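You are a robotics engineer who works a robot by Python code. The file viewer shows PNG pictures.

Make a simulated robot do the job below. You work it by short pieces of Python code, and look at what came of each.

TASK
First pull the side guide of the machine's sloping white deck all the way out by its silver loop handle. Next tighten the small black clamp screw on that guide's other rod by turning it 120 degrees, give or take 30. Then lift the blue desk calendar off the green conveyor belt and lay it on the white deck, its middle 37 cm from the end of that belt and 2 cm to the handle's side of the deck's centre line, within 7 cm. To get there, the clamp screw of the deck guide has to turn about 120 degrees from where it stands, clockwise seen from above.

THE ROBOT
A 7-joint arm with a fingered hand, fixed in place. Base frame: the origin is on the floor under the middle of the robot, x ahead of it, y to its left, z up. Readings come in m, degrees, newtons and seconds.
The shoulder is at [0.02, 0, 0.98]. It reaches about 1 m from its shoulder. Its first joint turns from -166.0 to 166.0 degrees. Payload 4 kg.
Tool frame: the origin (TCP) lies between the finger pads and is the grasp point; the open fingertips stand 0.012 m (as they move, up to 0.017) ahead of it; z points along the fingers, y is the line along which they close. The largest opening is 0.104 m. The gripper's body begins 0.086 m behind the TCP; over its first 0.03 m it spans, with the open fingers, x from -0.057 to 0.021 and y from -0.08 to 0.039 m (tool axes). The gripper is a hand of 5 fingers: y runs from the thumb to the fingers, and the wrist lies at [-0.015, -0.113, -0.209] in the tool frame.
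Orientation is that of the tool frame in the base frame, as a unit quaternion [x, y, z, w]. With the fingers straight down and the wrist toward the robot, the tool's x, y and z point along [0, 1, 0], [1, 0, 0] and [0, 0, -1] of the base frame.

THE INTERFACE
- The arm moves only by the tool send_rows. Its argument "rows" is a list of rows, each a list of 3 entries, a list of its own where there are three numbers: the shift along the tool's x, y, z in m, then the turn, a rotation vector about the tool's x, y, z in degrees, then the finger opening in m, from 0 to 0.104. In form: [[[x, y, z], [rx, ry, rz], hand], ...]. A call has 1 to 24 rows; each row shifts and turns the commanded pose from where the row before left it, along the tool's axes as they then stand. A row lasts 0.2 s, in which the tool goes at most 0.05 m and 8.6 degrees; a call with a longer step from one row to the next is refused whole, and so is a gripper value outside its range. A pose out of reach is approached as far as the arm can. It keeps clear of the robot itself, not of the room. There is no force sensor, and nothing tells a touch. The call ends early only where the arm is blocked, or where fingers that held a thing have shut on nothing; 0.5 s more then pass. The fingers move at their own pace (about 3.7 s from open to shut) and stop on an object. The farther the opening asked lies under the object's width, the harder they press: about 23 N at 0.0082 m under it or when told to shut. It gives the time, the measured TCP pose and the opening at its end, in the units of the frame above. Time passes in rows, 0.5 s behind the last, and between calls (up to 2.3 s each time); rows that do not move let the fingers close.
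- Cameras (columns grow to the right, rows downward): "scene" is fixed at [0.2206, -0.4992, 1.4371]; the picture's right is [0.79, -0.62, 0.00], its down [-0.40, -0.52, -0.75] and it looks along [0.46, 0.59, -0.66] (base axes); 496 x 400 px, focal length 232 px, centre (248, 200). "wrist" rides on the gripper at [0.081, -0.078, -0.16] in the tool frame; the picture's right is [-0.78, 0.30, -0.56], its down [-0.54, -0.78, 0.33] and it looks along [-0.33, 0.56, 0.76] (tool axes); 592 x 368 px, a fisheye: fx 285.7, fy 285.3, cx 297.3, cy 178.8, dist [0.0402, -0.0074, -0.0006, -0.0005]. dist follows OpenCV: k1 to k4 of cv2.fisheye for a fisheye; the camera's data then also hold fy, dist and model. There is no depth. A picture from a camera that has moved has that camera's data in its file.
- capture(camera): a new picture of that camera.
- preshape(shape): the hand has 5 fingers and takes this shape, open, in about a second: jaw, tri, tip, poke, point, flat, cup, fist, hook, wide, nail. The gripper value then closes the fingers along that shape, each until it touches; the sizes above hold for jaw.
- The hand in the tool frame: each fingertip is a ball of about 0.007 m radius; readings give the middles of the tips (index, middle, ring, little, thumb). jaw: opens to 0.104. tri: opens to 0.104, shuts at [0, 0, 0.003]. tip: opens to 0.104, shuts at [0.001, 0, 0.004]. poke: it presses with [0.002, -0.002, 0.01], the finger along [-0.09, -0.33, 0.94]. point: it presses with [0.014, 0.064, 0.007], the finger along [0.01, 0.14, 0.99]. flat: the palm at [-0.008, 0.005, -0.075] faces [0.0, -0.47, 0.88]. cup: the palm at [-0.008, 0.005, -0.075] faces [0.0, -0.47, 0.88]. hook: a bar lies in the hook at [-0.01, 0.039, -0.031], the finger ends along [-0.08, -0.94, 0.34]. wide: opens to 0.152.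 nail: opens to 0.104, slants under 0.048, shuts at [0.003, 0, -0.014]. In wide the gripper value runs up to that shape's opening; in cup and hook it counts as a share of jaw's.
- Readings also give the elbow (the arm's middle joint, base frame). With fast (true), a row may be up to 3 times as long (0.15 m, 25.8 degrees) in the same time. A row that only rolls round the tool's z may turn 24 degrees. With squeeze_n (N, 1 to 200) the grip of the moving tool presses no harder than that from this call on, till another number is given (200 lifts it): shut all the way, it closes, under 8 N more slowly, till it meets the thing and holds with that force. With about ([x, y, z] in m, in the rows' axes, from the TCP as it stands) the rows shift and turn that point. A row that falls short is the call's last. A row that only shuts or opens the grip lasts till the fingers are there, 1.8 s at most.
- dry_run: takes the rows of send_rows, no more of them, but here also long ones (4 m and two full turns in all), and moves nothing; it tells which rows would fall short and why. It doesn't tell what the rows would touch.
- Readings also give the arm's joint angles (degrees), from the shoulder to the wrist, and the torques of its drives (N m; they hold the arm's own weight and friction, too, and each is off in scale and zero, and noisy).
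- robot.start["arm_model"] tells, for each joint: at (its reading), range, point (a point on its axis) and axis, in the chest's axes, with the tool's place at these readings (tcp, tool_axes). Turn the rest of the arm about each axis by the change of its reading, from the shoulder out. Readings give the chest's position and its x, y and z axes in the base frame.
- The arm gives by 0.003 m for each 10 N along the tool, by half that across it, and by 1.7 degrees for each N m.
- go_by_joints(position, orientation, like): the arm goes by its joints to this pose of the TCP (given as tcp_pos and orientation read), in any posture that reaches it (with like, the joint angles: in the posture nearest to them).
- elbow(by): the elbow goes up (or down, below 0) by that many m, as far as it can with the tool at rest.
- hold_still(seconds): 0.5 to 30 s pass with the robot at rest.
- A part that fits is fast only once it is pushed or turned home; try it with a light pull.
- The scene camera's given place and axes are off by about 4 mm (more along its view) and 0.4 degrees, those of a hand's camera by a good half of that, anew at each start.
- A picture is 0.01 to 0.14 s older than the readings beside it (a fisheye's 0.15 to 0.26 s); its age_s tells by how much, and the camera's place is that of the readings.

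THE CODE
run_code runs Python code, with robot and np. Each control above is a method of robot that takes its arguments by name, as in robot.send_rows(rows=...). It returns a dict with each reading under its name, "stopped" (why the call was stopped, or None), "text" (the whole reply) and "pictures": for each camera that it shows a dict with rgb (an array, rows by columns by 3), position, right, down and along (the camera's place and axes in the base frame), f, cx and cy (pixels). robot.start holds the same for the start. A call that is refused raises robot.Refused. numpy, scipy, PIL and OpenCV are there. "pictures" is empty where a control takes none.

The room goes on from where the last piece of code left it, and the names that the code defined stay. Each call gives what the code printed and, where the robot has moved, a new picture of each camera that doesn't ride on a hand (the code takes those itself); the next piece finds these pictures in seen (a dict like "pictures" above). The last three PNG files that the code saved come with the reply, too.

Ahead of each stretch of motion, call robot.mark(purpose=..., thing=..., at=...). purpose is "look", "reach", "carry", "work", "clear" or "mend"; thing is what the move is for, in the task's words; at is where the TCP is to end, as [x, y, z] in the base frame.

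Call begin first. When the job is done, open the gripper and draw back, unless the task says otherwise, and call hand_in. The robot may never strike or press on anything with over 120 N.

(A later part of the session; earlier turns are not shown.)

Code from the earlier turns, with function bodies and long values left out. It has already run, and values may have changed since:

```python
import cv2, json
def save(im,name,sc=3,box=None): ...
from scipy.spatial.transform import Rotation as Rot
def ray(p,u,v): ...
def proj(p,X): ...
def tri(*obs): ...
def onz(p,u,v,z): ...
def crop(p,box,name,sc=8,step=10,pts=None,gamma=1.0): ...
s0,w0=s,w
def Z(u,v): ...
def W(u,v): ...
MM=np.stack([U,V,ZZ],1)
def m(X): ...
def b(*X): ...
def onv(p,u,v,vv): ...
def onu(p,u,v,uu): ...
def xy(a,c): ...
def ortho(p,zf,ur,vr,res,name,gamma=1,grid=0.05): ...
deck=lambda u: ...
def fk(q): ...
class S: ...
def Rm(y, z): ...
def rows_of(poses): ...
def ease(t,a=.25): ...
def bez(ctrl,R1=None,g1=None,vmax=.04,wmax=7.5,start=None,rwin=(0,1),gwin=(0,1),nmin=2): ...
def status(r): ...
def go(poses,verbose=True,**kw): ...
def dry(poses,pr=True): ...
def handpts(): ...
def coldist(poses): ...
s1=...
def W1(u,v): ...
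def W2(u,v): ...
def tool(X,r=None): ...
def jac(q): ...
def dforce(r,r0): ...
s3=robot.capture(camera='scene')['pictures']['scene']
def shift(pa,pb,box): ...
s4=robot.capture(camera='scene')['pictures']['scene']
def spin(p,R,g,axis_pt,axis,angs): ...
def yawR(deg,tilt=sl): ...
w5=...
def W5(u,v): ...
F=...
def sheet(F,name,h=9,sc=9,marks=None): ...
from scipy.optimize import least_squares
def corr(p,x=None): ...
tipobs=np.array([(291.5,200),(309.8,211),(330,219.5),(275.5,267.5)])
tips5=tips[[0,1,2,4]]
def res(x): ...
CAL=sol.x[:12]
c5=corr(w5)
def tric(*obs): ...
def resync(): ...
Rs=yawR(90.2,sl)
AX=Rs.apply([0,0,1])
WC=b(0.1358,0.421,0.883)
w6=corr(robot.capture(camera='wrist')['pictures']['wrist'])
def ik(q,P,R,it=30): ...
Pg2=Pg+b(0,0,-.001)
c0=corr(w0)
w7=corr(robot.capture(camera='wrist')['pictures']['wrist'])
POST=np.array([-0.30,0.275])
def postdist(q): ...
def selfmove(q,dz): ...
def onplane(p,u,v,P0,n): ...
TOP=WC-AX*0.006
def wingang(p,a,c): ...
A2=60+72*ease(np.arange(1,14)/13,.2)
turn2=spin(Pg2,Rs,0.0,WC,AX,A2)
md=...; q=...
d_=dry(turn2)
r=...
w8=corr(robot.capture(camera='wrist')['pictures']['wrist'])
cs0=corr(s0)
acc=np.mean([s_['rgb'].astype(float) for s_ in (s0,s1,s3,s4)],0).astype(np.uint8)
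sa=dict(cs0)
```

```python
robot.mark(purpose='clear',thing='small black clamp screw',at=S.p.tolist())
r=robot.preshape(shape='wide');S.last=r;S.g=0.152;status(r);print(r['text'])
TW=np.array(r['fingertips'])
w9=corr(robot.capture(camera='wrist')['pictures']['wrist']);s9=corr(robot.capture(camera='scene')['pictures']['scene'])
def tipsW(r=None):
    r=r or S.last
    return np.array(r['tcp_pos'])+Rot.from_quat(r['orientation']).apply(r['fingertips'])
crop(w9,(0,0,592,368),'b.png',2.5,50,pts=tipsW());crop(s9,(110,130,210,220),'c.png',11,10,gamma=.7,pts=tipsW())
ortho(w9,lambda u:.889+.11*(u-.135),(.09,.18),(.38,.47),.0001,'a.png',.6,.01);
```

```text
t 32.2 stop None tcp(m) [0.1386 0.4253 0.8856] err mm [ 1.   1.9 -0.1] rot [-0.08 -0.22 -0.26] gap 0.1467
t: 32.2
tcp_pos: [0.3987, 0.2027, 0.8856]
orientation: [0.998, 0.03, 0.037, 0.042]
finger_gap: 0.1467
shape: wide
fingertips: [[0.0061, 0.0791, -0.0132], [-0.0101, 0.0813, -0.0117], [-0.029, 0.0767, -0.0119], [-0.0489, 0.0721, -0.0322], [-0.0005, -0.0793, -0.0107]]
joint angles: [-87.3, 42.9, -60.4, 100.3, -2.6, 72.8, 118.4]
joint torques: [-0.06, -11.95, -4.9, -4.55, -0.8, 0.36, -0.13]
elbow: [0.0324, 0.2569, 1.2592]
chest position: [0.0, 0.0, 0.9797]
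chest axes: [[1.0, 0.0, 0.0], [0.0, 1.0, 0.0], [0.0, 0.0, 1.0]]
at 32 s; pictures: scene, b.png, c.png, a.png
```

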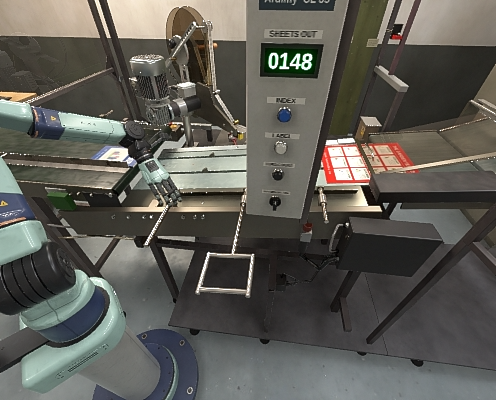

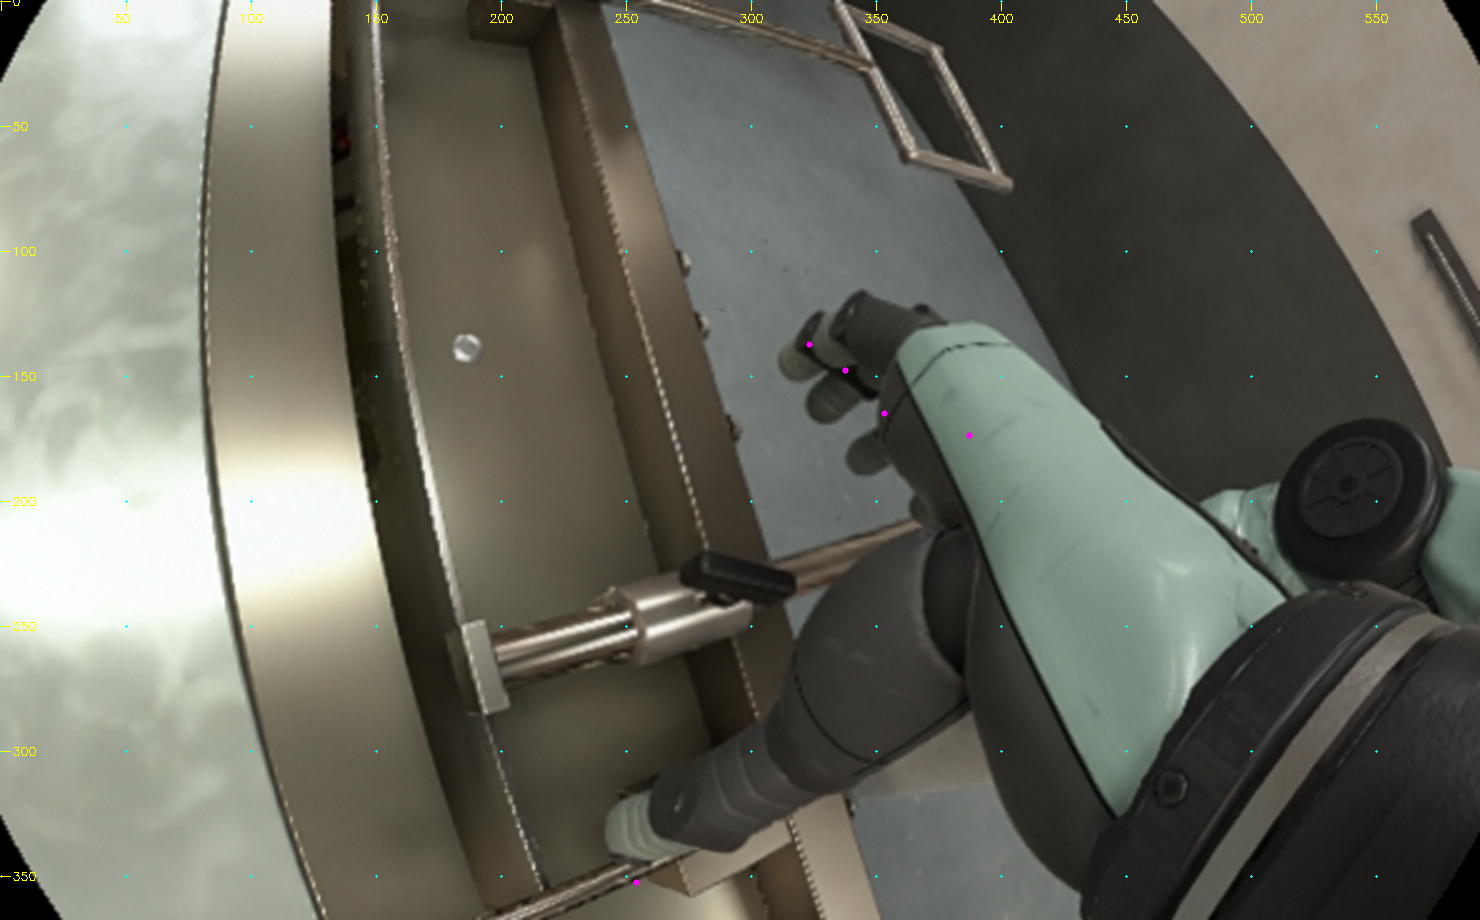

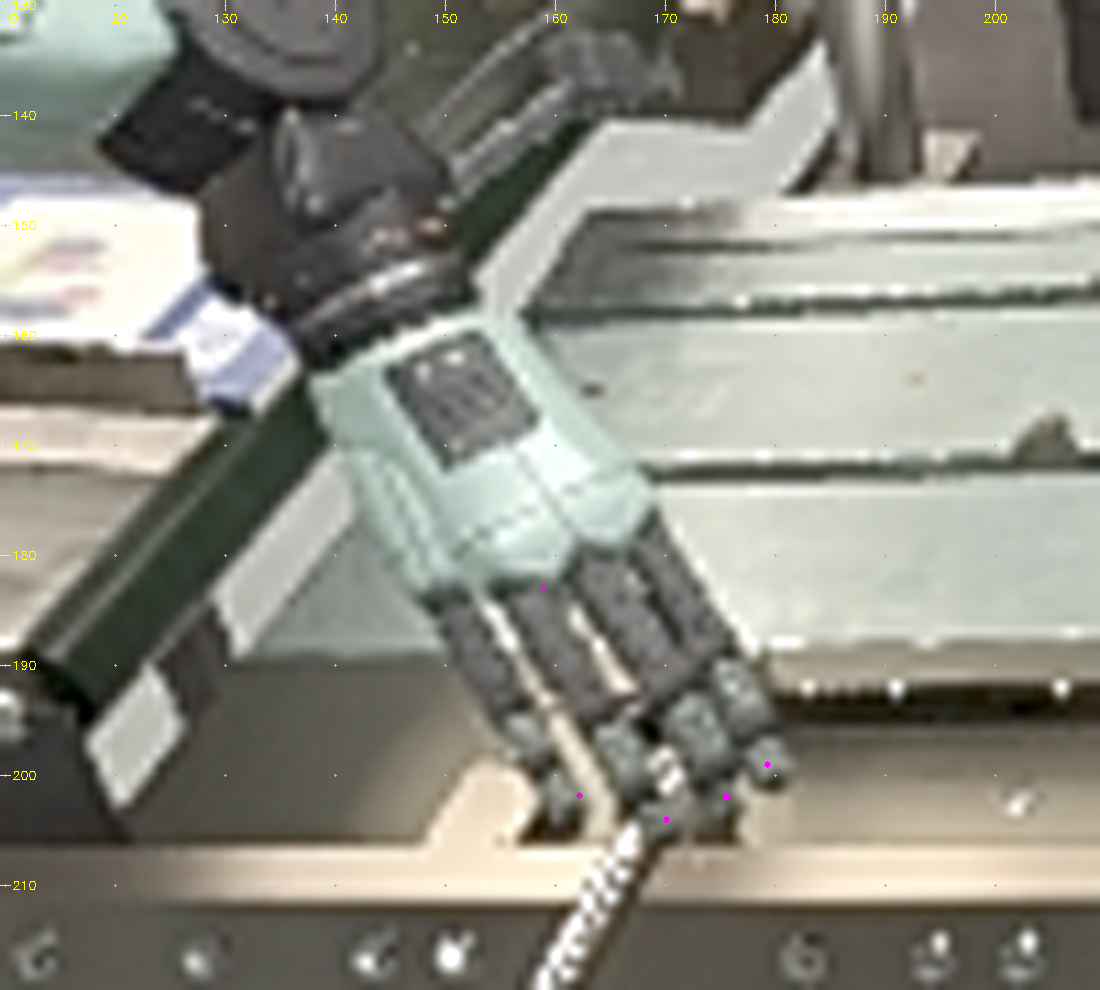

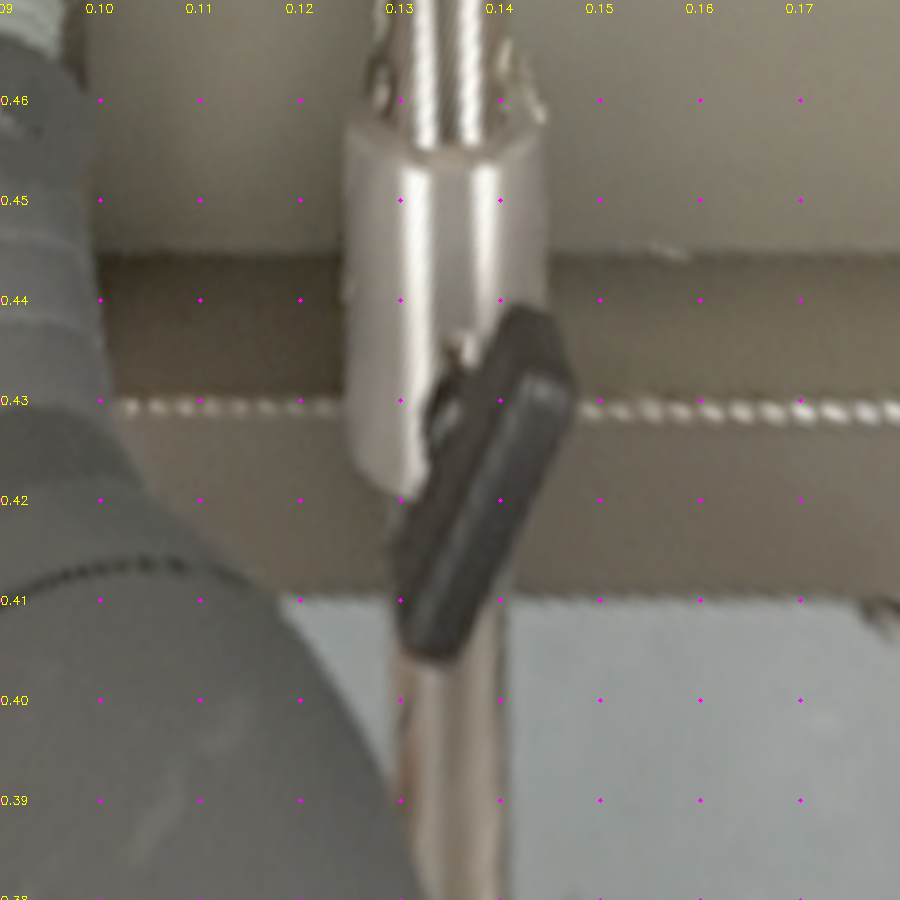

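```python
def uncorr(q,x):
    c=x[:6] if q.get('model')=='fisheye' else x[6:12]
    A2=np.stack([q['right'],q['down'],q['along']],1);A=A2@Rot.from_rotvec(c[3:]).as_matrix().T
    p=dict(q);p['position']=q['position']-A@c[:3];p['right'],p['down'],p['along']=A.T;return p
CAL1=CAL.copy()
r6,r7,r8,r9=[uncorr(x_,CAL1) for x_ in (w6,w7,w8,w9)]
def P_(p,u,v): return (p,u/2.5-.5,v/2.5-.5)
F['white']+= [P_(r8,467,354),P_(r7,763,416)]
F['pin']+=[P_(r7,271,349)]
F['pin0']=[W5(460,477),P_(r7,453,688),P_(r8,702,850),(w0,192.7,256.3)]
F['blk']=[W5(670,461),P_(r7,568,415),P_(r8,485,675)]
F['cA']=[W5(416,448),P_(r7,374,710),(w0,182,257.3)]
F['cB']=[W5(495,493),P_(r7,482,647),(w0,200.3,251.5),P_(r8,654,803)]
q9=proj(w9,b(.139,.4185,.8894))[0]
F['wtop']=[(w0,240.7,252.3),(w5,259.6,240.5),(r8,298.5,231.7)]
del F['wtop']
names=list(F)
x0=np.r_[CAL1,np.concatenate([tri(*F[n])[0] for n in names])]
sol=least_squares(res,x0,x_scale=.001,loss='soft_l1');CAL=sol.x[:12]
print(CAL[:3],np.degrees(CAL[3:6]),CAL[6:9],np.degrees(CAL[9:]),np.sqrt(np.mean(sol.fun**2)))
PT={n:m(sol.x[12+3*i:15+3*i]) for i,n in enumerate(names)}
for i,n in enumerate(names): print(n,PT[n],[ (proj(corr(p),b(PT[n]))[0]-(u,v)).round(1).tolist() for p,u,v in F[n]])
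print('cal far',tric((s0,147.5,147.6),(w0,86.3,110.8)),'near',tric((s0,131.8,165.7),(w0,97.5,201)))
sheet({k:F[k][-4:] for k in ['white','pin','pin0','blk','cA','cB']},'a.png')
def sim(poses,q=None,pr=False):
    q=S.last['joint angles'] if q is None else q;md=9
    for P,R,g in poses:
        q,e=ik(q,P,R);md=min(md,postdist(q))
        if pr: print(m(P).round(3),q.round(0),m(fk(q)[2][3]).round(2),m(fk(q)[2][5]).round(2))
    print('min post dist',round(md,3),'end q',q.round(0),'elbow',m(fk(q)[2][3]).round(3),'wrist',m(fk(q)[2][5]).round(3));return q
Rc=yawR(90.3,0)
path=bez([(0.135,0.43,0.98),(0.02,0.52,1.02),(-0.16,0.63,0.965)],Rc,0.152,wmax=8.4,rwin=(0.03,1))
print(len(path));sim(path,pr=True);dry(path)
```

```text
[ 0.002   0.0009 -0.0009] [-0.0394 -0.0729 -0.1278] [ 0.0045  0.0002 -0.0073] [-0.2262 -0.0341 -0.3202] 0.7984239857192855
red1 [-0.0398  0.7432  0.7915] [[-0.2, 0.3], [0.1, -0.2], [0.1, -0.1]]
red2 [0.1161 0.746  0.8087] [[-0.3, 0.1], [-0.1, -0.4], [0.1, 0.3]]
white [0.2498 0.4559 0.8262] [[0.3, -0.3], [-0.2, 0.2], [1.5, -0.1], [-0.4, 0.7], [0.6, 1.3]]
b1 [-0.0836  0.3597  0.7975] [[-0.1, 0.0], [-0.1, 0.5], [0.3, -0.1]]
b2 [-0.0179  0.3587  0.8066] [[-0.1, -0.0], [-0.1, -0.2], [0.0, 0.1]]
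b3 [0.0473 0.3596 0.8149] [[-0.0, 0.0], [-0.0, 0.1], [0.0, -0.0]]
b4 [0.0776 0.3594 0.8189] [[-0.1, 0.0], [-0.0, -0.2], [0.0, 0.1]]
b5 [0.2037 0.3605 0.8335] [[0.2, 0.1], [-0.1, -0.0], [0.2, 0.0], [-0.5, -0.2]]
b6 [0.2489 0.3609 0.8383] [[0.1, 0.2], [0.1, -0.1], [0.2, -0.1], [-0.2, -0.2]]
b7 [0.2788 0.3612 0.8421] [[0.3, 0.2], [0.0, -0.0], [0.2, -0.0], [-0.4, -0.3]]
rail [0.3163 0.8968 0.8383] [[0.0, -0.1], [-0.3, 0.1], [0.1, 0.1]]
pin [0.0682 0.5437 0.8416] [[0.0, -0.3], [0.3, -0.0], [0.5, 0.3], [-0.5, 0.2]]
nl [0.3511 0.1366 0.8753] [[-0.1, -0.1], [-0.4, 0.1], [-1.6, -0.8], [1.3, 0.9]]
bs [-0.0867  0.3989  0.8784] [[-0.1, 0.1], [0.1, -0.1], [-0.0, -0.0]]
wingL [0.1232 0.4194 0.8867] [[-0.3, 0.2], [0.0, 0.1], [0.2, -0.2]]
wingR [0.1487 0.4175 0.8941] [[0.1, -0.0], [-0.0, -0.0]]
pin0 [0.068  0.4372 0.8424] [[-0.3, 0.1], [-0.4, -0.4], [0.3, -0.2], [0.7, 0.1]]
blk [0.1353 0.4866 0.8598] [[0.3, 0.8], [-0.1, -0.2], [0.1, 0.3]]
cA [0.0497 0.4426 0.8277] [[-0.1, -0.0], [0.3, -0.0], [-0.9, -0.2]]
cB [0.0855 0.442  0.8328] [[-0.1, 2.2], [-0.2, -1.2], [-0.1, 0.1], [0.4, 0.2]]
cal far (array([-0.0681,  0.6993,  0.9117]), [0.0006, 0.0006]) near (array([-0.0685,  0.5508,  0.9081]), [0.0011, 0.0011])
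22
[0.137 0.423 0.888] [-88.  42. -61. 101.  -3.  73. 119.] [-0.16  0.2   1.26] [0.02 0.49 1.09]
[0.137 0.424 0.895] [-88.  42. -61. 100.  -3.  74. 118.] [-0.16  0.2   1.26] [0.02 0.49 1.09]
[0.135 0.426 0.906] [-89.  40. -62. 100.  -5.  74. 117.] [-0.16  0.19  1.27] [0.01 0.49 1.1 ]
[0.131 0.43  0.921] [-91.  38. -62. 101.  -8.  73. 114.] [-0.15  0.18  1.28] [0.01 0.48 1.12]
[0.122 0.438 0.937] [-94.  35. -63. 101. -11.  72. 111.] [-0.15  0.16  1.29] [-0.01  0.47  1.13]
[0.107 0.449 0.954] [-97.  32. -63. 100. -14.  70. 107.] [-0.15  0.14  1.3 ] [-0.02  0.47  1.15]
[0.09  0.462 0.966] [-99.  30. -62. 100. -17.  68. 103.] [-0.14  0.13  1.31] [-0.04  0.46  1.16]
[0.072 0.476 0.976] [-101.   28.  -61.   99.  -19.   66.   99.] [-0.13  0.11  1.31] [-0.06  0.46  1.17]
[0.052 0.49  0.982] [-102.   27.  -59.   99.  -21.   64.   95.] [-0.13  0.11  1.32] [-0.07  0.46  1.18]
[0.032 0.505 0.987] [-103.   25.  -57.   98.  -22.   61.   91.] [-0.12  0.1   1.32] [-0.09  0.46  1.19]
[0.012 0.519 0.989] [-102.   25.  -55.   98.  -23.   57.   86.] [-0.12  0.1   1.32] [-0.1   0.45  1.19]
[-0.009  0.533  0.99 ] [-102.   24.  -53.   97.  -23.   54.   80.] [-0.11  0.1   1.33] [-0.11  0.45  1.19]
[-0.03   0.547  0.99 ] [-100.   24.  -50.   96.  -22.   50.   74.] [-0.11  0.1   1.33] [-0.12  0.46  1.19]
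[-0.051  0.561  0.988] [-98.  24. -46.  95. -21.  46.  68.] [-0.11  0.11  1.33] [-0.12  0.46  1.19]
[-0.072  0.574  0.985] [-95.  24. -42.  94. -19.  43.  60.] [-0.1   0.11  1.33] [-0.13  0.47  1.19]
[-0.092  0.588  0.982] [-91.  24. -38.  92. -16.  39.  52.] [-0.1   0.12  1.33] [-0.13  0.47  1.19]
[-0.113  0.601  0.978] [-87.  25. -32.  90. -13.  36.  43.] [-0.09  0.13  1.32] [-0.14  0.48  1.18]
[-0.13   0.611  0.973] [-83.  26. -27.  89. -10.  35.  34.] [-0.09  0.15  1.32] [-0.14  0.49  1.18]
[-0.143  0.62   0.97 ] [-80.  27. -23.  87.  -7.  33.  28.] [-0.08  0.16  1.32] [-0.14  0.5   1.18]
[-0.152  0.625  0.967] [-77.  28. -20.  86.  -5.  33.  23.] [-0.08  0.16  1.32] [-0.14  0.51  1.18]
[-0.158  0.629  0.966] [-76.  28. -18.  85.  -4.  33.  20.] [-0.08  0.17  1.31] [-0.14  0.52  1.17]
[-0.16   0.63   0.965] [-75.  28. -18.  85.  -3.  33.  19.] [-0.08  0.17  1.31] [-0.14  0.52  1.17]
min post dist 0.158 end q [-75.  28. -18.  85.  -3.  33.  19.] elbow [-0.076  0.17   1.314] wrist [-0.144  0.517  1.174]
every row is in reach
at 32 s; pictures: scene, a.png
```

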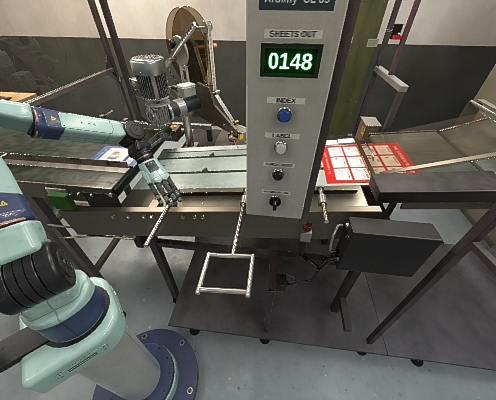

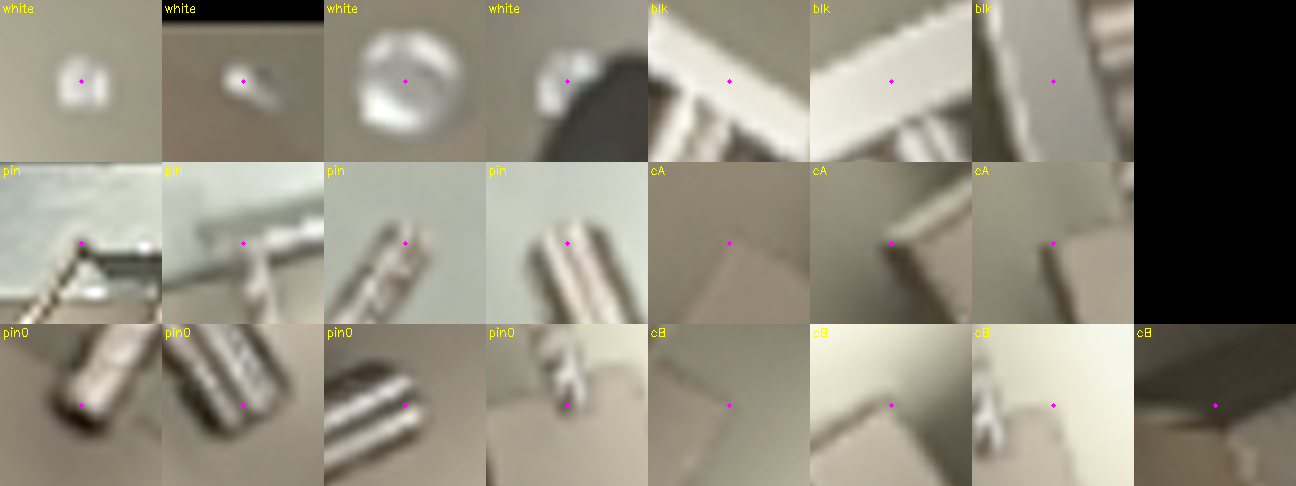

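```python
cs0=corr(s0);c0=corr(w0)
for a in [(51,231),(33,237)]: print(m(onv(cs0,*a,0.272)))
for uu in (-.3,-.38):
    print(uu,[m(onu(cs0,*a,uu)).round(3) for a in [(0,116),(112,71),(103.3,35.5),(114.4,35.5)]])
TW0=np.array([[0.006,0.083,-0.015],[-0.010,0.084,-0.014],[-0.029,0.08,-0.014],[-0.049,0.075,-0.034],[0,-0.083,-0.013]])
path=bez([(0.135,0.43,0.98),(0.02,0.52,1.01),(-0.14,0.635,0.95)],Rc,0.152,wmax=8.4,rwin=(0.03,1))
for P,R,g in path[::2]: print(m(P+R.apply(TW0[4])).round(3),m(P+R.apply([.081,-.078,-.16])).round(3))
sim(path);dry(path)
```

```text
[-0.2797  0.272   0.7843]
[-0.3877  0.272   0.733 ]
-0.3 [array([-0.3  ,  0.381,  1.171]), array([-0.3  ,  0.967,  1.165]), array([-0.3  ,  0.991,  1.304]), array([-0.3  ,  1.076,  1.295])]
-0.38 [array([-0.38 ,  0.438,  1.145]), array([-0.38 ,  1.081,  1.137]), array([-0.38 ,  1.108,  1.29 ]), array([-0.38 ,  1.202,  1.28 ])]
[0.075 0.479 0.894] [0.115 0.536 1.046]
[0.07  0.478 0.911] [0.108 0.538 1.063]
[0.048 0.475 0.941] [0.073 0.543 1.092]
[0.01  0.477 0.968] [0.016 0.552 1.119]
[-0.027  0.481  0.983] [-0.042  0.558  1.132]
[-0.06   0.487  0.988] [-0.094  0.559  1.136]
[-0.086  0.496  0.988] [-0.139  0.557  1.135]
[-0.107  0.508  0.984] [-0.174  0.554  1.13 ]
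[-0.124  0.525  0.976] [-0.2    0.553  1.122]
[-0.134  0.541  0.968] [-0.214  0.554  1.115]
[-0.139  0.551  0.964] [-0.22   0.556  1.111]
min post dist 0.158 end q [-71.  29. -15.  86.  -3.  30.  17.] elbow [-0.066  0.179  1.312] wrist [-0.124  0.522  1.159]
every row is in reach
at 32 s; pictures: scene
```

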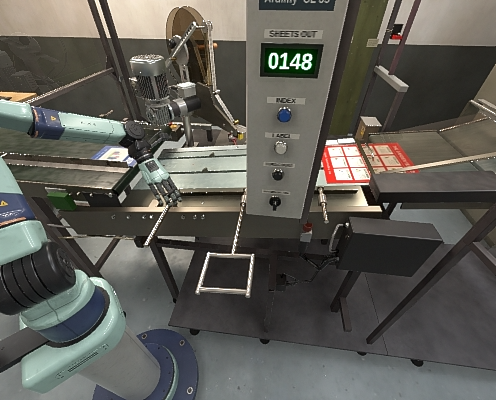

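```python
path=bez([(0.135,0.43,0.98),(0.02,0.53,1.01),(-0.15,0.645,0.95)],Rc,0.152,wmax=8.4,rwin=(0.03,1))
robot.mark(purpose='reach',thing='blue desk calendar',at=b(-0.175,0.647,0.902).tolist())
r=go(path);print(r['text'],m(r['elbow']));r10=r
w10=robot.capture(camera='wrist')['pictures']['wrist'];s10=robot.capture(camera='scene')['pictures']['scene']
c10=corr(w10)
crop(c10,(0,0,592,368),'a.png',2.5,50,pts=tipsW())
ortho(c10,.91,(-.32,-.02),(.49,.75),.00025,'b.png',.8,.02);save(s10['rgb'],'c.png',5,(0,40,250,250))
```

```text
t 37.2 stop None tcp(m) [-0.15    0.6457  0.9518] err mm [-0.   0.7  1.8] rot [ 0.21 -0.09 -0.14] gap 0.1521
t: 37.2
tcp_pos: [0.3505, 0.5627, 0.9518]
orientation: [0.379, 0.925, -0.002, 0.0]
finger_gap: 0.1521
shape: wide
fingertips: [[0.0062, 0.0823, -0.0148], [-0.0106, 0.0836, -0.0138], [-0.0282, 0.0829, -0.0164], [-0.0447, 0.0769, -0.0363], [0.0, -0.083, -0.0157]]
joint angles: [-69.9, 30.5, -13.0, 83.0, -5.1, 31.5, 18.9]
joint torques: [0.06, -14.91, -1.63, -7.24, -0.07, -0.53, -0.1]
elbow: [0.0858, 0.1824, 1.3059]
joints allow a turn about the tool's z of: [110.0, -130.0]
chest position: [0.0, 0.0, 0.9797]
chest axes: [[1.0, 0.0, 0.0], [0.0, 1.0, 0.0], [0.0, 0.0, 1.0]] [-0.0683  0.1896  1.3059]
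at 37 s; pictures: scene, a.png, b.png, c.png
```

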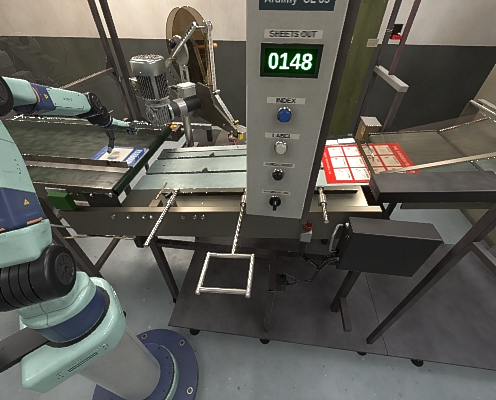

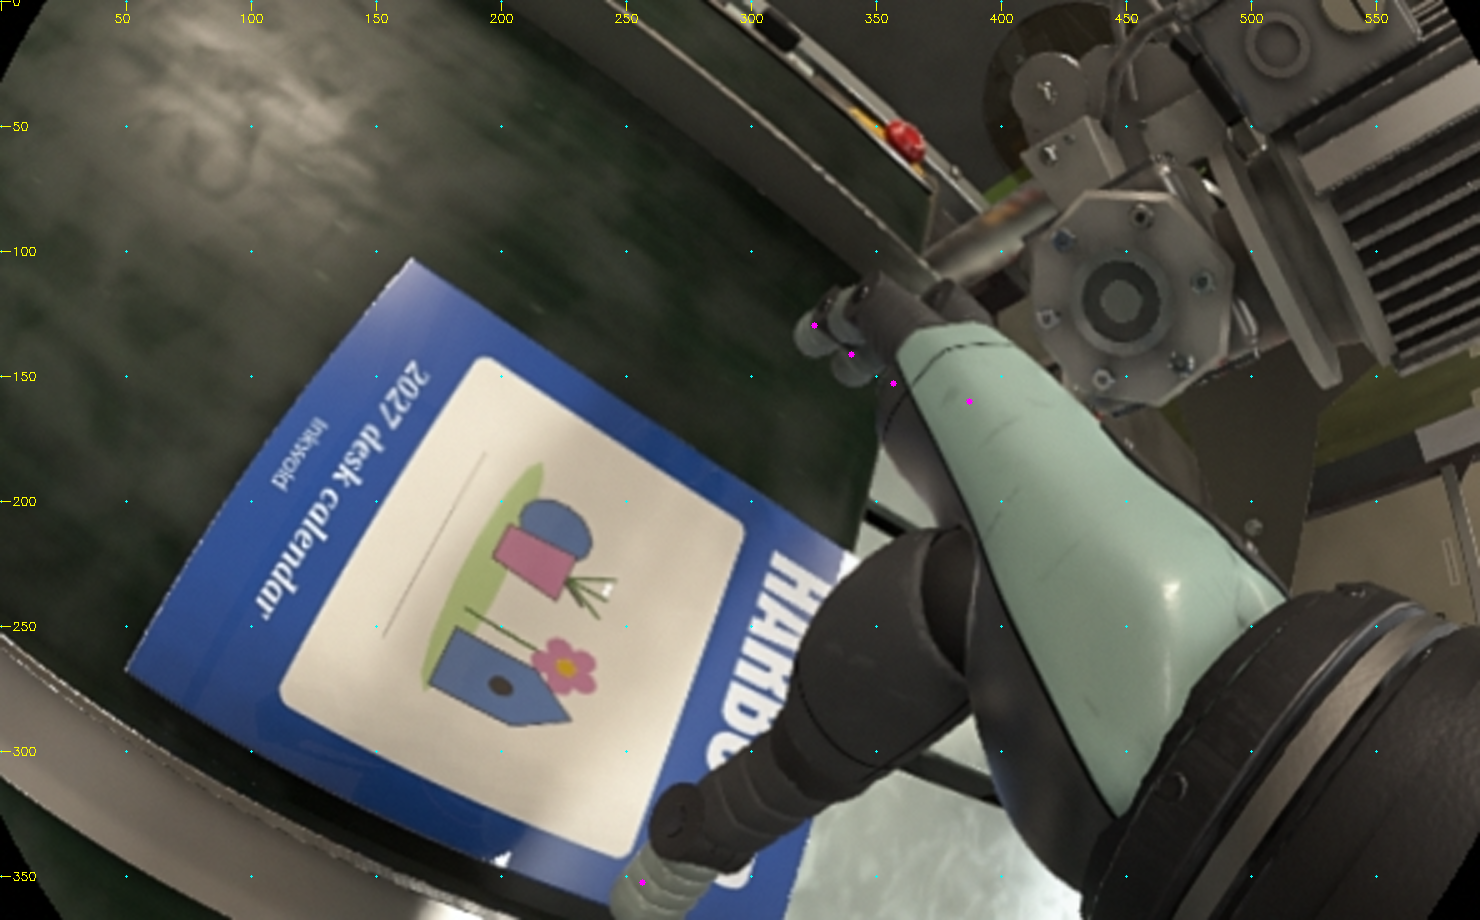

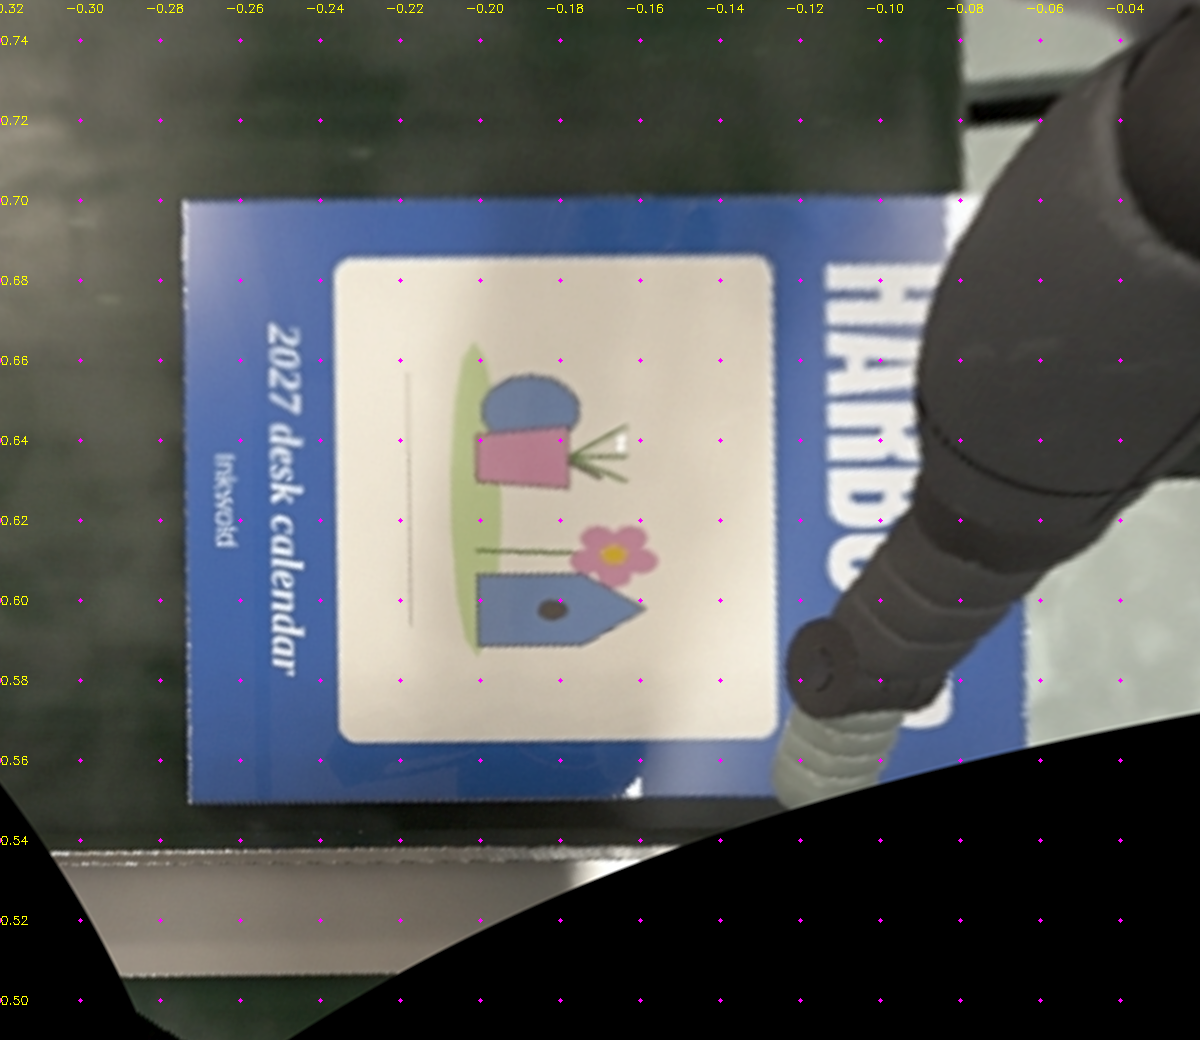

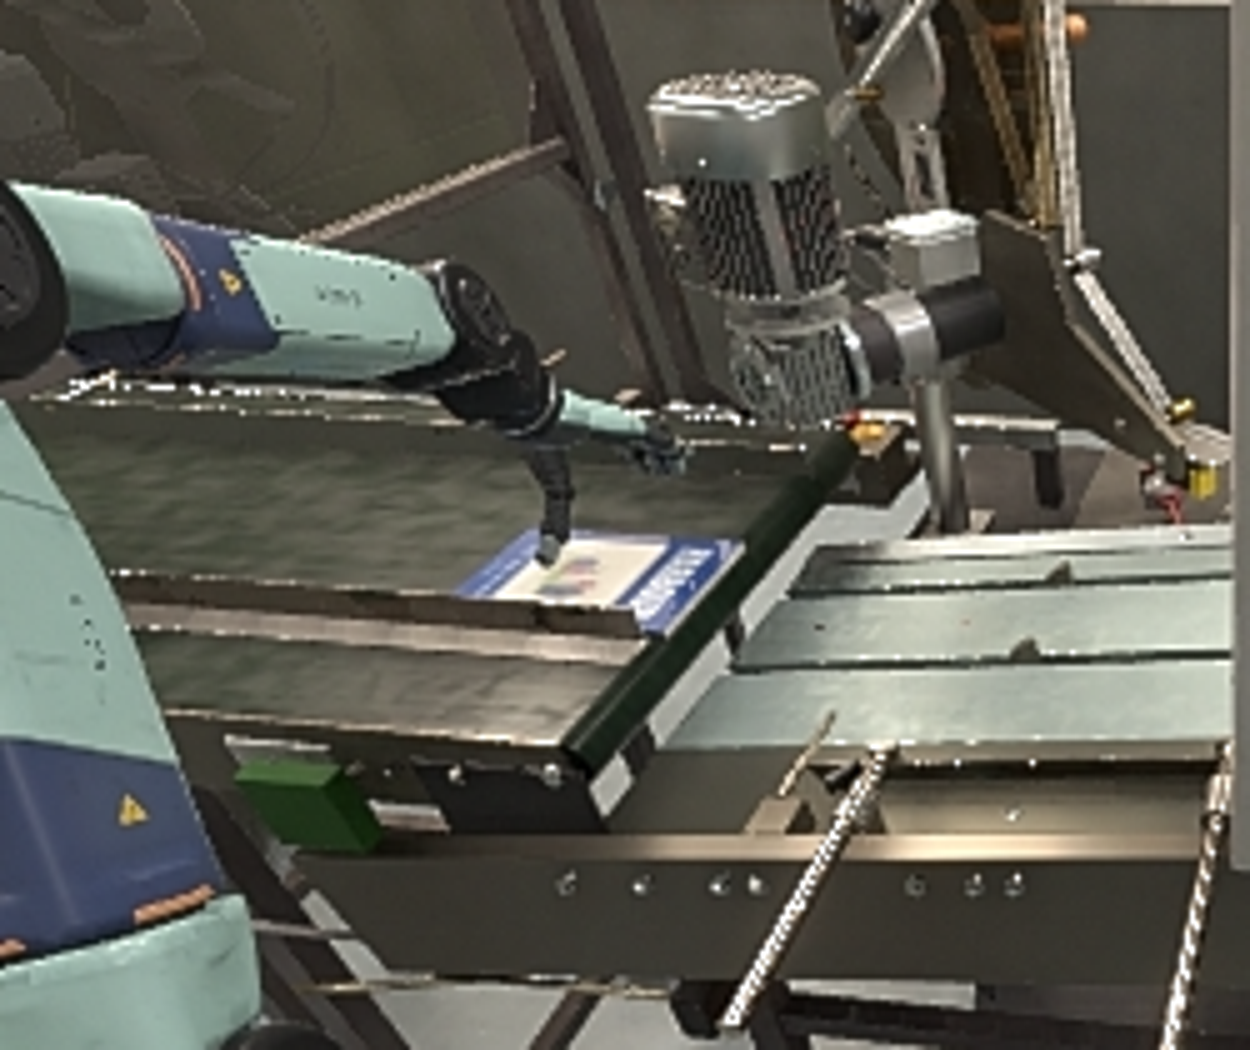

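```python
w11=robot.capture(camera='wrist')['pictures']['wrist'];print(m(w11['position']),m(w10['position']),shift(w10,w11,(150,170,260,300)))
G={'flower':[(w0,27,173.7),P_(w11,565,667)],'hole':[(w0,18.3,184.5),P_(w11,501,686)],'roof':[(w0,33,181.8),P_(w11,572,720)],'H':[(w0,56.8,124),P_(w11,777,550)],'pot':[(w0,19.8,164),P_(w11,556,601)],
'cFL':[(s0,105.5,145.2),P_(w11,412,257)],'cFR':[(s0,147.5,147.6),(w0,86.3,110.8)],'cNR':[(s0,131.8,165.7),(w0,97.5,201)]}
sheet(G,'a.png')
crop(corr(w11),(0,230,300,368),'b.png',5,10,gamma=.45)
```

```text
[-0.2286  0.567   1.111 ] [-0.2286  0.567   1.111 ] (array([-0.0021,  0.0041], dtype=float32), 0.9999305830176051)
at 37 s; pictures: a.png, b.png
```

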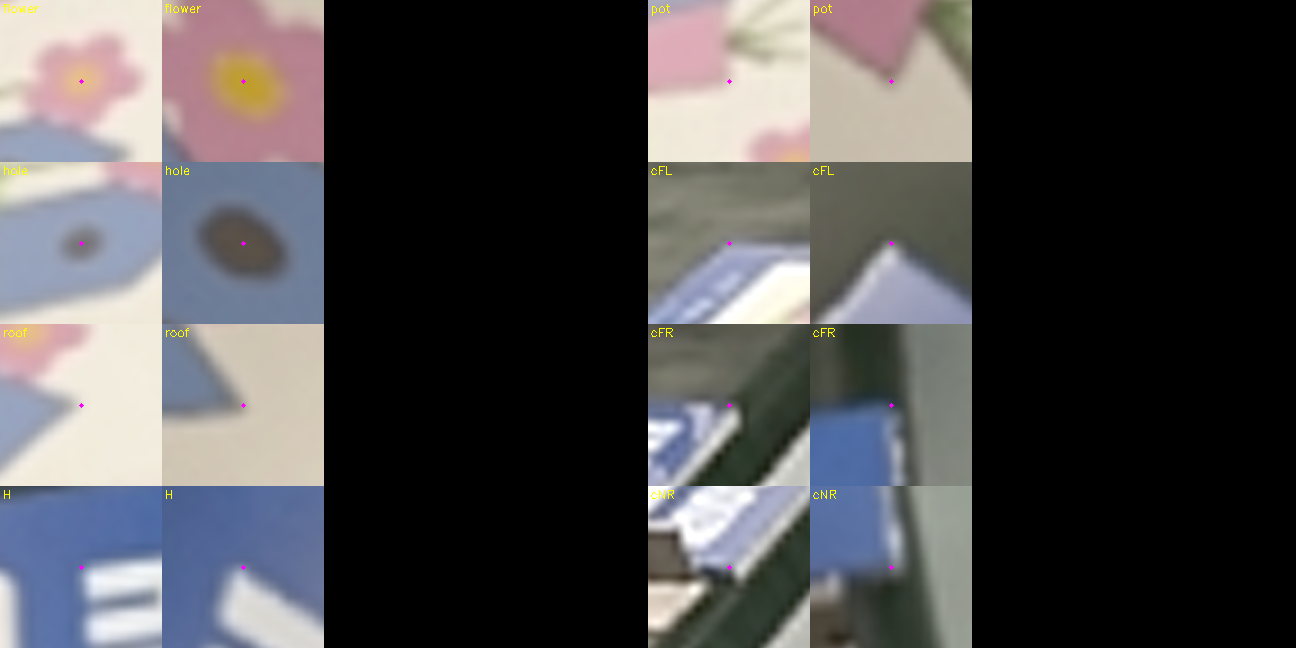

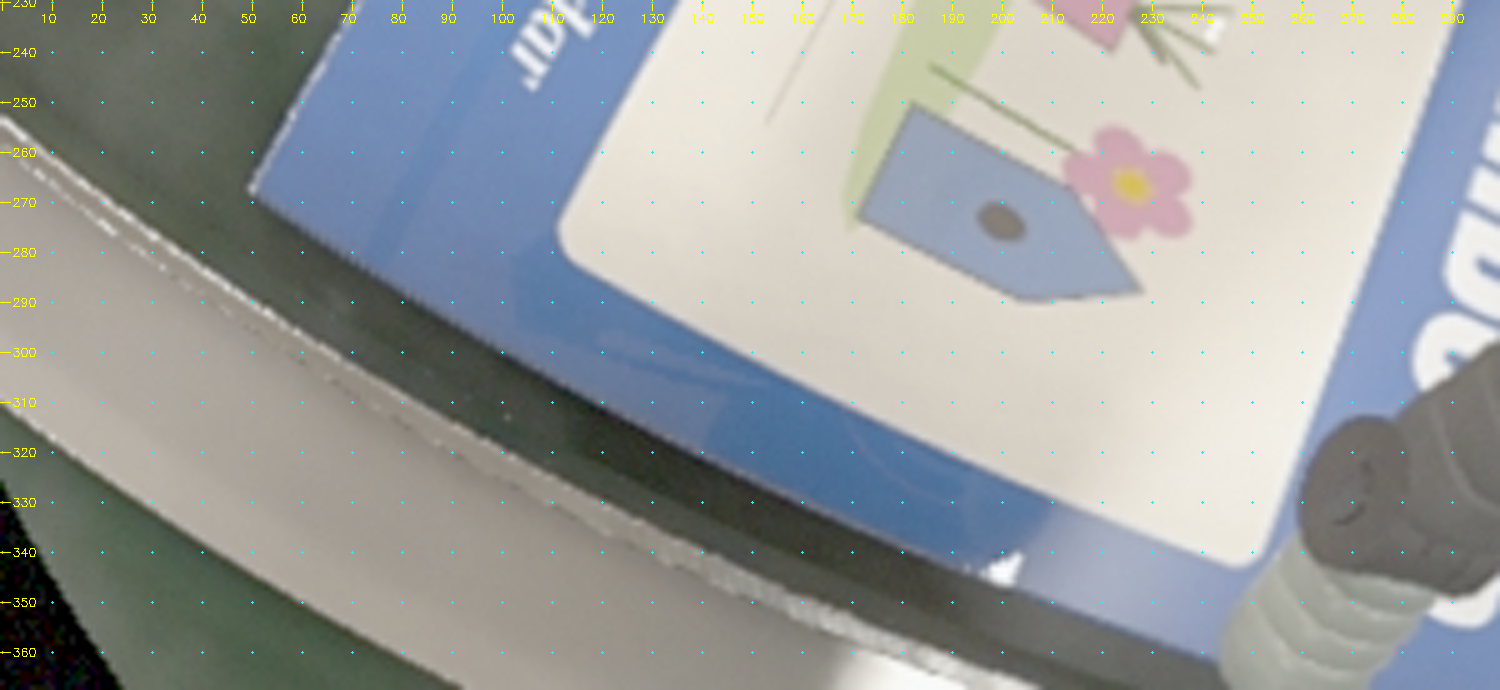

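```python
G['flower']=[(w0,27.1,173.7),(w11,226.0,266.6)];G['roof']=[(w0,32.5,181.8),(w11,228.5,287.9)];G['H']=[(w0,57,123.9),(w11,310,219.2)]
F.update(G);names=list(F)
x0=np.r_[CAL,np.concatenate([tri(*F[n])[0] for n in names])]
sol=least_squares(res,x0,x_scale=.001,loss='soft_l1');CAL=sol.x[:12]
print(CAL[:3],np.degrees(CAL[3:6]),CAL[6:9],np.degrees(CAL[9:]),np.sqrt(np.mean(sol.fun**2)))
PT={n:m(sol.x[12+3*i:15+3*i]) for i,n in enumerate(names)}
for i,n in enumerate(names): print(n,PT[n],[ (proj(corr(p),b(PT[n]))[0]-(u,v)).round(1).tolist() for p,u,v in F[n]])
zc=np.mean([PT[k][2] for k in ('flower','hole','roof','H','pot')]);c11=corr(w11);print(zc)
A_=m(onz(c11,164.3,102.3,zc));B_=m(onz(c11,49,267.8,zc));print(A_,B_,np.linalg.norm(A_-B_))
print('rail top',m(onz(c11,160,348.3,zc+.023)),m(onz(c11,60,296,zc+.023)),'edge',m(onz(c11,160,331.3,zc)))
```

```text
[ 0.0016  0.0006 -0.0018] [-0.0888  0.0372  0.0779] [ 0.0029  0.0006 -0.0087] [-0.195   0.054  -0.2433] 0.7844326623638805
red1 [-0.0392  0.7437  0.7929] [[-0.1, 0.2], [0.0, -0.1], [0.1, -0.1]]
red2 [0.1167 0.746  0.8099] [[-0.3, 0.1], [-0.2, -0.3], [0.2, 0.3]]
white [0.2498 0.4561 0.827 ] [[0.4, -0.4], [-0.2, 0.0], [1.0, -0.0], [-0.3, 0.9], [0.7, 1.0]]
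b1 [-0.0844  0.3604  0.7979] [[-0.1, -0.0], [-0.1, 0.7], [0.4, -0.1]]
b2 [-0.0187  0.3591  0.807 ] [[-0.1, -0.0], [-0.2, -0.0], [0.1, 0.1]]
b3 [0.0465 0.3598 0.8153] [[-0.0, 0.0], [-0.1, 0.2], [0.1, -0.1]]
b4 [0.0768 0.3595 0.8193] [[-0.1, 0.1], [-0.1, -0.0], [0.1, 0.0]]
b5 [0.2031 0.3602 0.8342] [[0.2, 0.1], [-0.1, 0.0], [0.6, -0.1], [-1.4, -0.1]]
b6 [0.2485 0.3605 0.839 ] [[0.1, 0.2], [0.1, -0.1], [0.6, -0.2], [-1.0, -0.1]]
b7 [0.2783 0.3607 0.8428] [[0.2, 0.2], [0.0, -0.0], [0.6, -0.1], [-1.2, -0.2]]
rail [0.3173 0.8957 0.84  ] [[0.1, -0.1], [-0.3, 0.2], [0.2, 0.1]]
pin [0.068  0.5443 0.8421] [[0.1, -0.3], [0.2, -0.0], [0.6, 0.2], [-0.4, 0.3]]
nl [0.3503 0.1361 0.876 ] [[-0.1, -0.2], [-0.2, -0.2], [-2.1, -0.7], [0.8, 0.9]]
bs [-0.0874  0.3995  0.8788] [[-0.0, 0.1], [0.0, 0.1], [0.1, -0.1]]
wingL [0.1228 0.4192 0.8871] [[-0.3, 0.4], [0.1, 0.0], [0.2, -0.1]]
wingR [0.1487 0.4175 0.8936] [[0.1, -0.0], [-0.0, -0.0]]
pin0 [0.0677 0.4377 0.8418] [[-0.3, 0.1], [-0.4, -0.4], [0.3, -0.1], [0.6, 0.1]]
blk [0.1356 0.487  0.8594] [[0.4, 0.8], [-0.1, -0.1], [0.1, 0.4]]
cA [0.0493 0.4431 0.8272] [[-0.0, 0.0], [0.3, -0.0], [-1.1, -0.2]]
cB [0.0854 0.4424 0.8322] [[-0.0, 2.4], [-0.2, -1.1], [-0.2, 0.1], [0.4, 0.2]]
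flower [-0.1692  0.6096  0.917 ] [[0.1, -0.7], [-0.2, 0.2]]
hole [-0.1843  0.5962  0.9175] [[0.2, -0.8], [-0.2, 0.2]]
roof [-0.1615  0.5964  0.9175] [[0.1, -1.1], [-0.2, 0.2]]
H [-0.1171  0.6803  0.9172] [[-0.0, -0.0], [-0.0, 0.0]]
pot [-0.1802  0.6257  0.9171] [[0.0, -0.2], [-0.1, 0.1]]
cFL [-0.2745  0.6993  0.9121] [[0.2, -0.2], [-0.1, 0.0]]
cFR [-0.0678  0.6997  0.9128] [[-0.1, 0.1], [0.1, -0.1]]
cNR [-0.0688  0.5512  0.9087] [[-0.3, 0.2], [0.2, -0.3]]
0.917245607377993
[-0.2732  0.696   0.9172] [-0.2724  0.5497  0.9172] 0.14624859823286313
rail top [-0.1928  0.5424  0.9402] [-0.2545  0.5419  0.9402] edge [-0.1925  0.5496  0.9172]
at 37 s; pictures: none, as the robot has not moved
```

```python
print(shift(s0,s10,(122,142,152,160)),shift(s0,s4,(88,140,152,160)),shift(s0,s10,(88,140,106,157)))
def corr(p,x=None):
    x=CAL if x is None else x
    fe=p.get('model')=='fisheye'
    c=x[:6] if fe else x[6:12]
    A=np.stack([p['right'],p['down'],p['along']],1);A2=A@Rot.from_rotvec(c[3:]).as_matrix()
    q=dict(p);q['position']=p['position']+A@c[:3];q['right'],q['down'],q['along']=A2.T
    if fe: q['f']=p['f']*(1+x[12]);q['fy']=p['fy']*(1+x[12]);q['cx']=p['cx']+x[13]*300;q['cy']=p['cy']+x[14]*300
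    else: q['f']=p['f']*(1+x[15]);q['cx']=p['cx']+x[16]*300;q['cy']=p['cy']+x[17]*300
    return q
def res(x):
    o=[x[:3]/.0025,x[3:6]/np.radians(.25),x[6:9]/np.array([.004,.004,.007]),x[9:12]/np.radians(.4),x[12:18]/.008]
    cache={}
    for i,n in enumerate(names):
        X=x[18+3*i:21+3*i]
        for p,u,v in F[n]:
            if id(p) not in cache: cache[id(p)]=corr(p,x)
            o.append((proj(cache[id(p)],X)[0]-(u,v))/(.6 if p.get('model') else .4)/(2.5 if n in LOOSE else 1))
    o.append(((proj(corr(w5,x),tips5)-tipobs)/2.).ravel())
    return np.concatenate(o)
LOOSE={'nl','cB','b5','b6','b7','bs'}
def bundle():
    global CAL,PT,names,sol
    names=list(F)
    x0=np.r_[CAL,np.zeros(18-len(CAL)),np.concatenate([tri(*F[n])[0] for n in names])]
    sol=least_squares(res,x0,x_scale=.001,loss='soft_l1');CAL=sol.x[:18]
    print(CAL[:3],np.degrees(CAL[3:6]),CAL[6:9],np.degrees(CAL[9:12]),CAL[12:],np.sqrt(np.mean(sol.fun**2)))
    PT={n:m(sol.x[18+3*i:21+3*i]) for i,n in enumerate(names)}
bundle()
for i,n in enumerate(names): print(n,PT[n],[ (proj(corr(p),b(PT[n]))[0]-(u,v)).round(1).tolist() for p,u,v in F[n]])
zc=np.mean([PT[k][2] for k in ('flower','hole','roof','H','pot')]);c11=corr(w11);print(zc)
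A_=m(onz(c11,164.3,102.3,zc));B_=m(onz(c11,49,267.8,zc));print(A_,B_,np.linalg.norm(A_-B_))
```

```text
(array([ 0.0526, -0.1159], dtype=float32), 0.9874673327566379) (array([-0.005 ,  0.0055], dtype=float32), 0.9999596613002066) (array([-0.5976,  0.4885], dtype=float32), 0.9369423156685118)
[ 0.0012  0.0007 -0.001 ] [-0.1297  0.0094  0.2113] [ 0.001   0.0001 -0.0043] [-0.0689 -0.0015 -0.1781] [-0.0021 -0.0025 -0.     -0.0053 -0.0026 -0.002 ] 0.5821172031326031
red1 [-0.0383  0.7434  0.7941] [[-0.0, 0.2], [0.1, -0.0], [0.0, -0.1]]
red2 [0.1175 0.7453 0.8112] [[-0.3, 0.1], [-0.2, -0.2], [0.2, 0.2]]
white [0.25   0.4557 0.8273] [[0.4, -0.3], [-0.3, -0.1], [0.4, -0.1], [-0.3, 0.5], [0.9, 0.8]]
b1 [-0.0843  0.3609  0.7985] [[0.0, -0.0], [-0.1, 0.6], [0.2, -0.1]]
b2 [-0.0185  0.3594  0.8078] [[-0.1, -0.0], [-0.1, -0.2], [0.0, 0.1]]
b3 [0.0465 0.3599 0.816 ] [[-0.0, 0.0], [-0.1, 0.1], [0.1, -0.0]]
b4 [0.0767 0.3596 0.8201] [[-0.2, 0.1], [-0.1, -0.1], [0.1, 0.1]]
b5 [0.2033 0.3602 0.8345] [[0.2, 0.2], [-0.1, -0.2], [0.9, -0.1], [-1.9, -0.1]]
b6 [0.2487 0.3603 0.8392] [[0.1, 0.3], [0.1, -0.3], [1.0, -0.2], [-1.5, -0.1]]
b7 [0.2786 0.3605 0.8431] [[0.3, 0.3], [0.0, -0.3], [1.0, -0.1], [-1.7, -0.1]]
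rail [0.3187 0.8951 0.8412] [[0.1, -0.1], [-0.3, 0.2], [0.2, 0.1]]
pin [0.0683 0.544  0.8428] [[0.1, -0.2], [0.2, 0.1], [0.5, 0.1], [-0.3, 0.2]]
nl [0.3501 0.1358 0.8773] [[-0.2, -0.0], [0.0, -0.5], [-2.0, -0.7], [1.1, 0.6]]
bs [-0.0871  0.3999  0.8792] [[0.1, 0.1], [0.1, -0.0], [-0.1, -0.1]]
wingL [0.1227 0.4191 0.8876] [[-0.4, 0.3], [0.2, 0.0], [0.1, -0.0]]
wingR [0.1485 0.4172 0.8942] [[-0.0, 0.0], [0.0, 0.0]]
pin0 [0.0679 0.4378 0.8419] [[-0.4, 0.1], [-0.4, -0.4], [0.3, -0.2], [0.5, -0.0]]
blk [0.1358 0.4869 0.8594] [[0.3, 0.8], [-0.2, -0.2], [0.1, 0.3]]
cA [0.0494 0.4432 0.8275] [[-0.1, -0.0], [0.3, -0.0], [-1.2, -0.3]]
cB [0.0853 0.4426 0.8327] [[-0.1, 2.0], [-0.3, -1.3], [-0.4, -0.1], [0.6, 0.4]]
flower [-0.169   0.6099  0.9163] [[0.0, -0.3], [-0.1, 0.1]]
hole [-0.1841  0.5964  0.9168] [[0.1, -0.4], [-0.1, 0.1]]
roof [-0.1613  0.5966  0.9168] [[0.1, -0.6], [-0.2, 0.2]]
H [-0.1164  0.6808  0.9164] [[0.0, 0.3], [0.1, -0.1]]
pot [-0.1799  0.6261  0.9164] [[-0.0, 0.2], [0.1, -0.1]]
cFL [-0.2736  0.6981  0.9143] [[0.2, -0.1], [-0.1, 0.0]]
cFR [-0.067   0.699   0.9146] [[-0.1, 0.1], [0.0, -0.0]]
cNR [-0.0685  0.551   0.91  ] [[-0.2, 0.1], [0.1, -0.2]]
0.9165154227133799
[-0.273   0.6967  0.9165] [-0.2725  0.5501  0.9165] 0.146613432641776
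at 37 s; pictures: none, as the robot has not moved
```

```python
TW=np.array(r10['fingertips']);TH=TW[4]
def Rcal(tilt=0,yaw=90.4,roll=0):
    R=yawR(yaw,np.radians(roll));return R*Rot.from_rotvec([-np.radians(tilt),0,0])
def tcp_for(pt,R,tip=None): return np.array(pt)-m(R.apply(TH if tip is None else tip))
R3=Rcal(3);print(m(R3.apply(TW)))
tgt=tcp_for((-0.1695,0.561,0.9265),R3);print(tgt)
path=bez([tgt+(0,0,.02),tgt],R3,0.152,vmax=.014)
sim(path)
r=go(path);print(r['fingertips'],m(tipsW())[4]);r12=r
w12=robot.capture(camera='wrist')['pictures']['wrist'];c12=corr(w12)
crop(c12,(0,0,592,368),'a.png',2.5,50,pts=tipsW())
def og(p,z,ur,vr,res=.0004):
    us=np.arange(ur[0],ur[1],res);vs=np.arange(vr[1],vr[0],-res);uu,vv=np.meshgrid(us,vs)
    q=proj(p,np.stack([uu,vv,uu*0+z],-1).reshape(-1,3)@MM.T).astype(np.float32).reshape(len(vs),len(us),2)
    return cv2.cvtColor(cv2.remap(p['rgb'],q[...,0],q[...,1],cv2.INTER_CUBIC),cv2.COLOR_RGB2GRAY).astype(np.float32)
for z in (.904,.908,.912,.916,.920):
    A=og(c11,z,(-.28,-.15),(.56,.71));B=og(c12,z,(-.28,-.15),(.56,.71))
    c,M=cv2.findTransformECC(A,B,np.eye(2,3,dtype=np.float32),cv2.MOTION_AFFINE,(3,200,1e-7),None,5)
    ctr=np.array([A.shape[1]/2,A.shape[0]/2,1]);print(z,round(c,3),M[:,:2].ravel(),((M@ctr-ctr[:2])*.4).round(2))
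```

```text
[[-0.0068  0.0814  0.0191]
 [ 0.01    0.0828  0.0182]
 [ 0.0276  0.0821  0.0207]
 [ 0.0442  0.0752  0.0403]
 [ 0.0006 -0.0837  0.0113]]
[-0.1701  0.6447  0.9152]
min post dist 0.191 end q [-75.  33. -16.  87.  -8.  23.  25.] elbow [-0.089  0.193  1.298] wrist [-0.154  0.521  1.118]
t 38.6 stop None tcp(m) [-0.1707  0.6456  0.9152] err mm [-0.6  0.9  0. ] rot [ 0.02 -0.02 -0.04] gap 0.1521
[[0.0062, 0.0823, -0.0148], [-0.0114, 0.0836, -0.0132], [-0.0282, 0.0829, -0.0164], [-0.0447, 0.0769, -0.0363], [0.0, -0.083, -0.0157]] [-0.1701  0.5619  0.9266]
0.904 0.948 [ 0.9862 -0.0068  0.0018  0.996 ] [-0.59 -0.13]
0.908 0.945 [ 0.98   -0.007   0.0017  0.9913] [-1.2   0.42]
0.912 0.942 [ 0.9744 -0.0071  0.0016  0.9865] [-1.79  0.99]
0.916 0.938 [ 0.9677 -0.0074  0.0014  0.9816] [-2.4   1.57]
0.92 0.934 [ 0.9601 -0.0076  0.0013  0.9764] [-3.04  2.16]
at 39 s; pictures: scene, a.png
```

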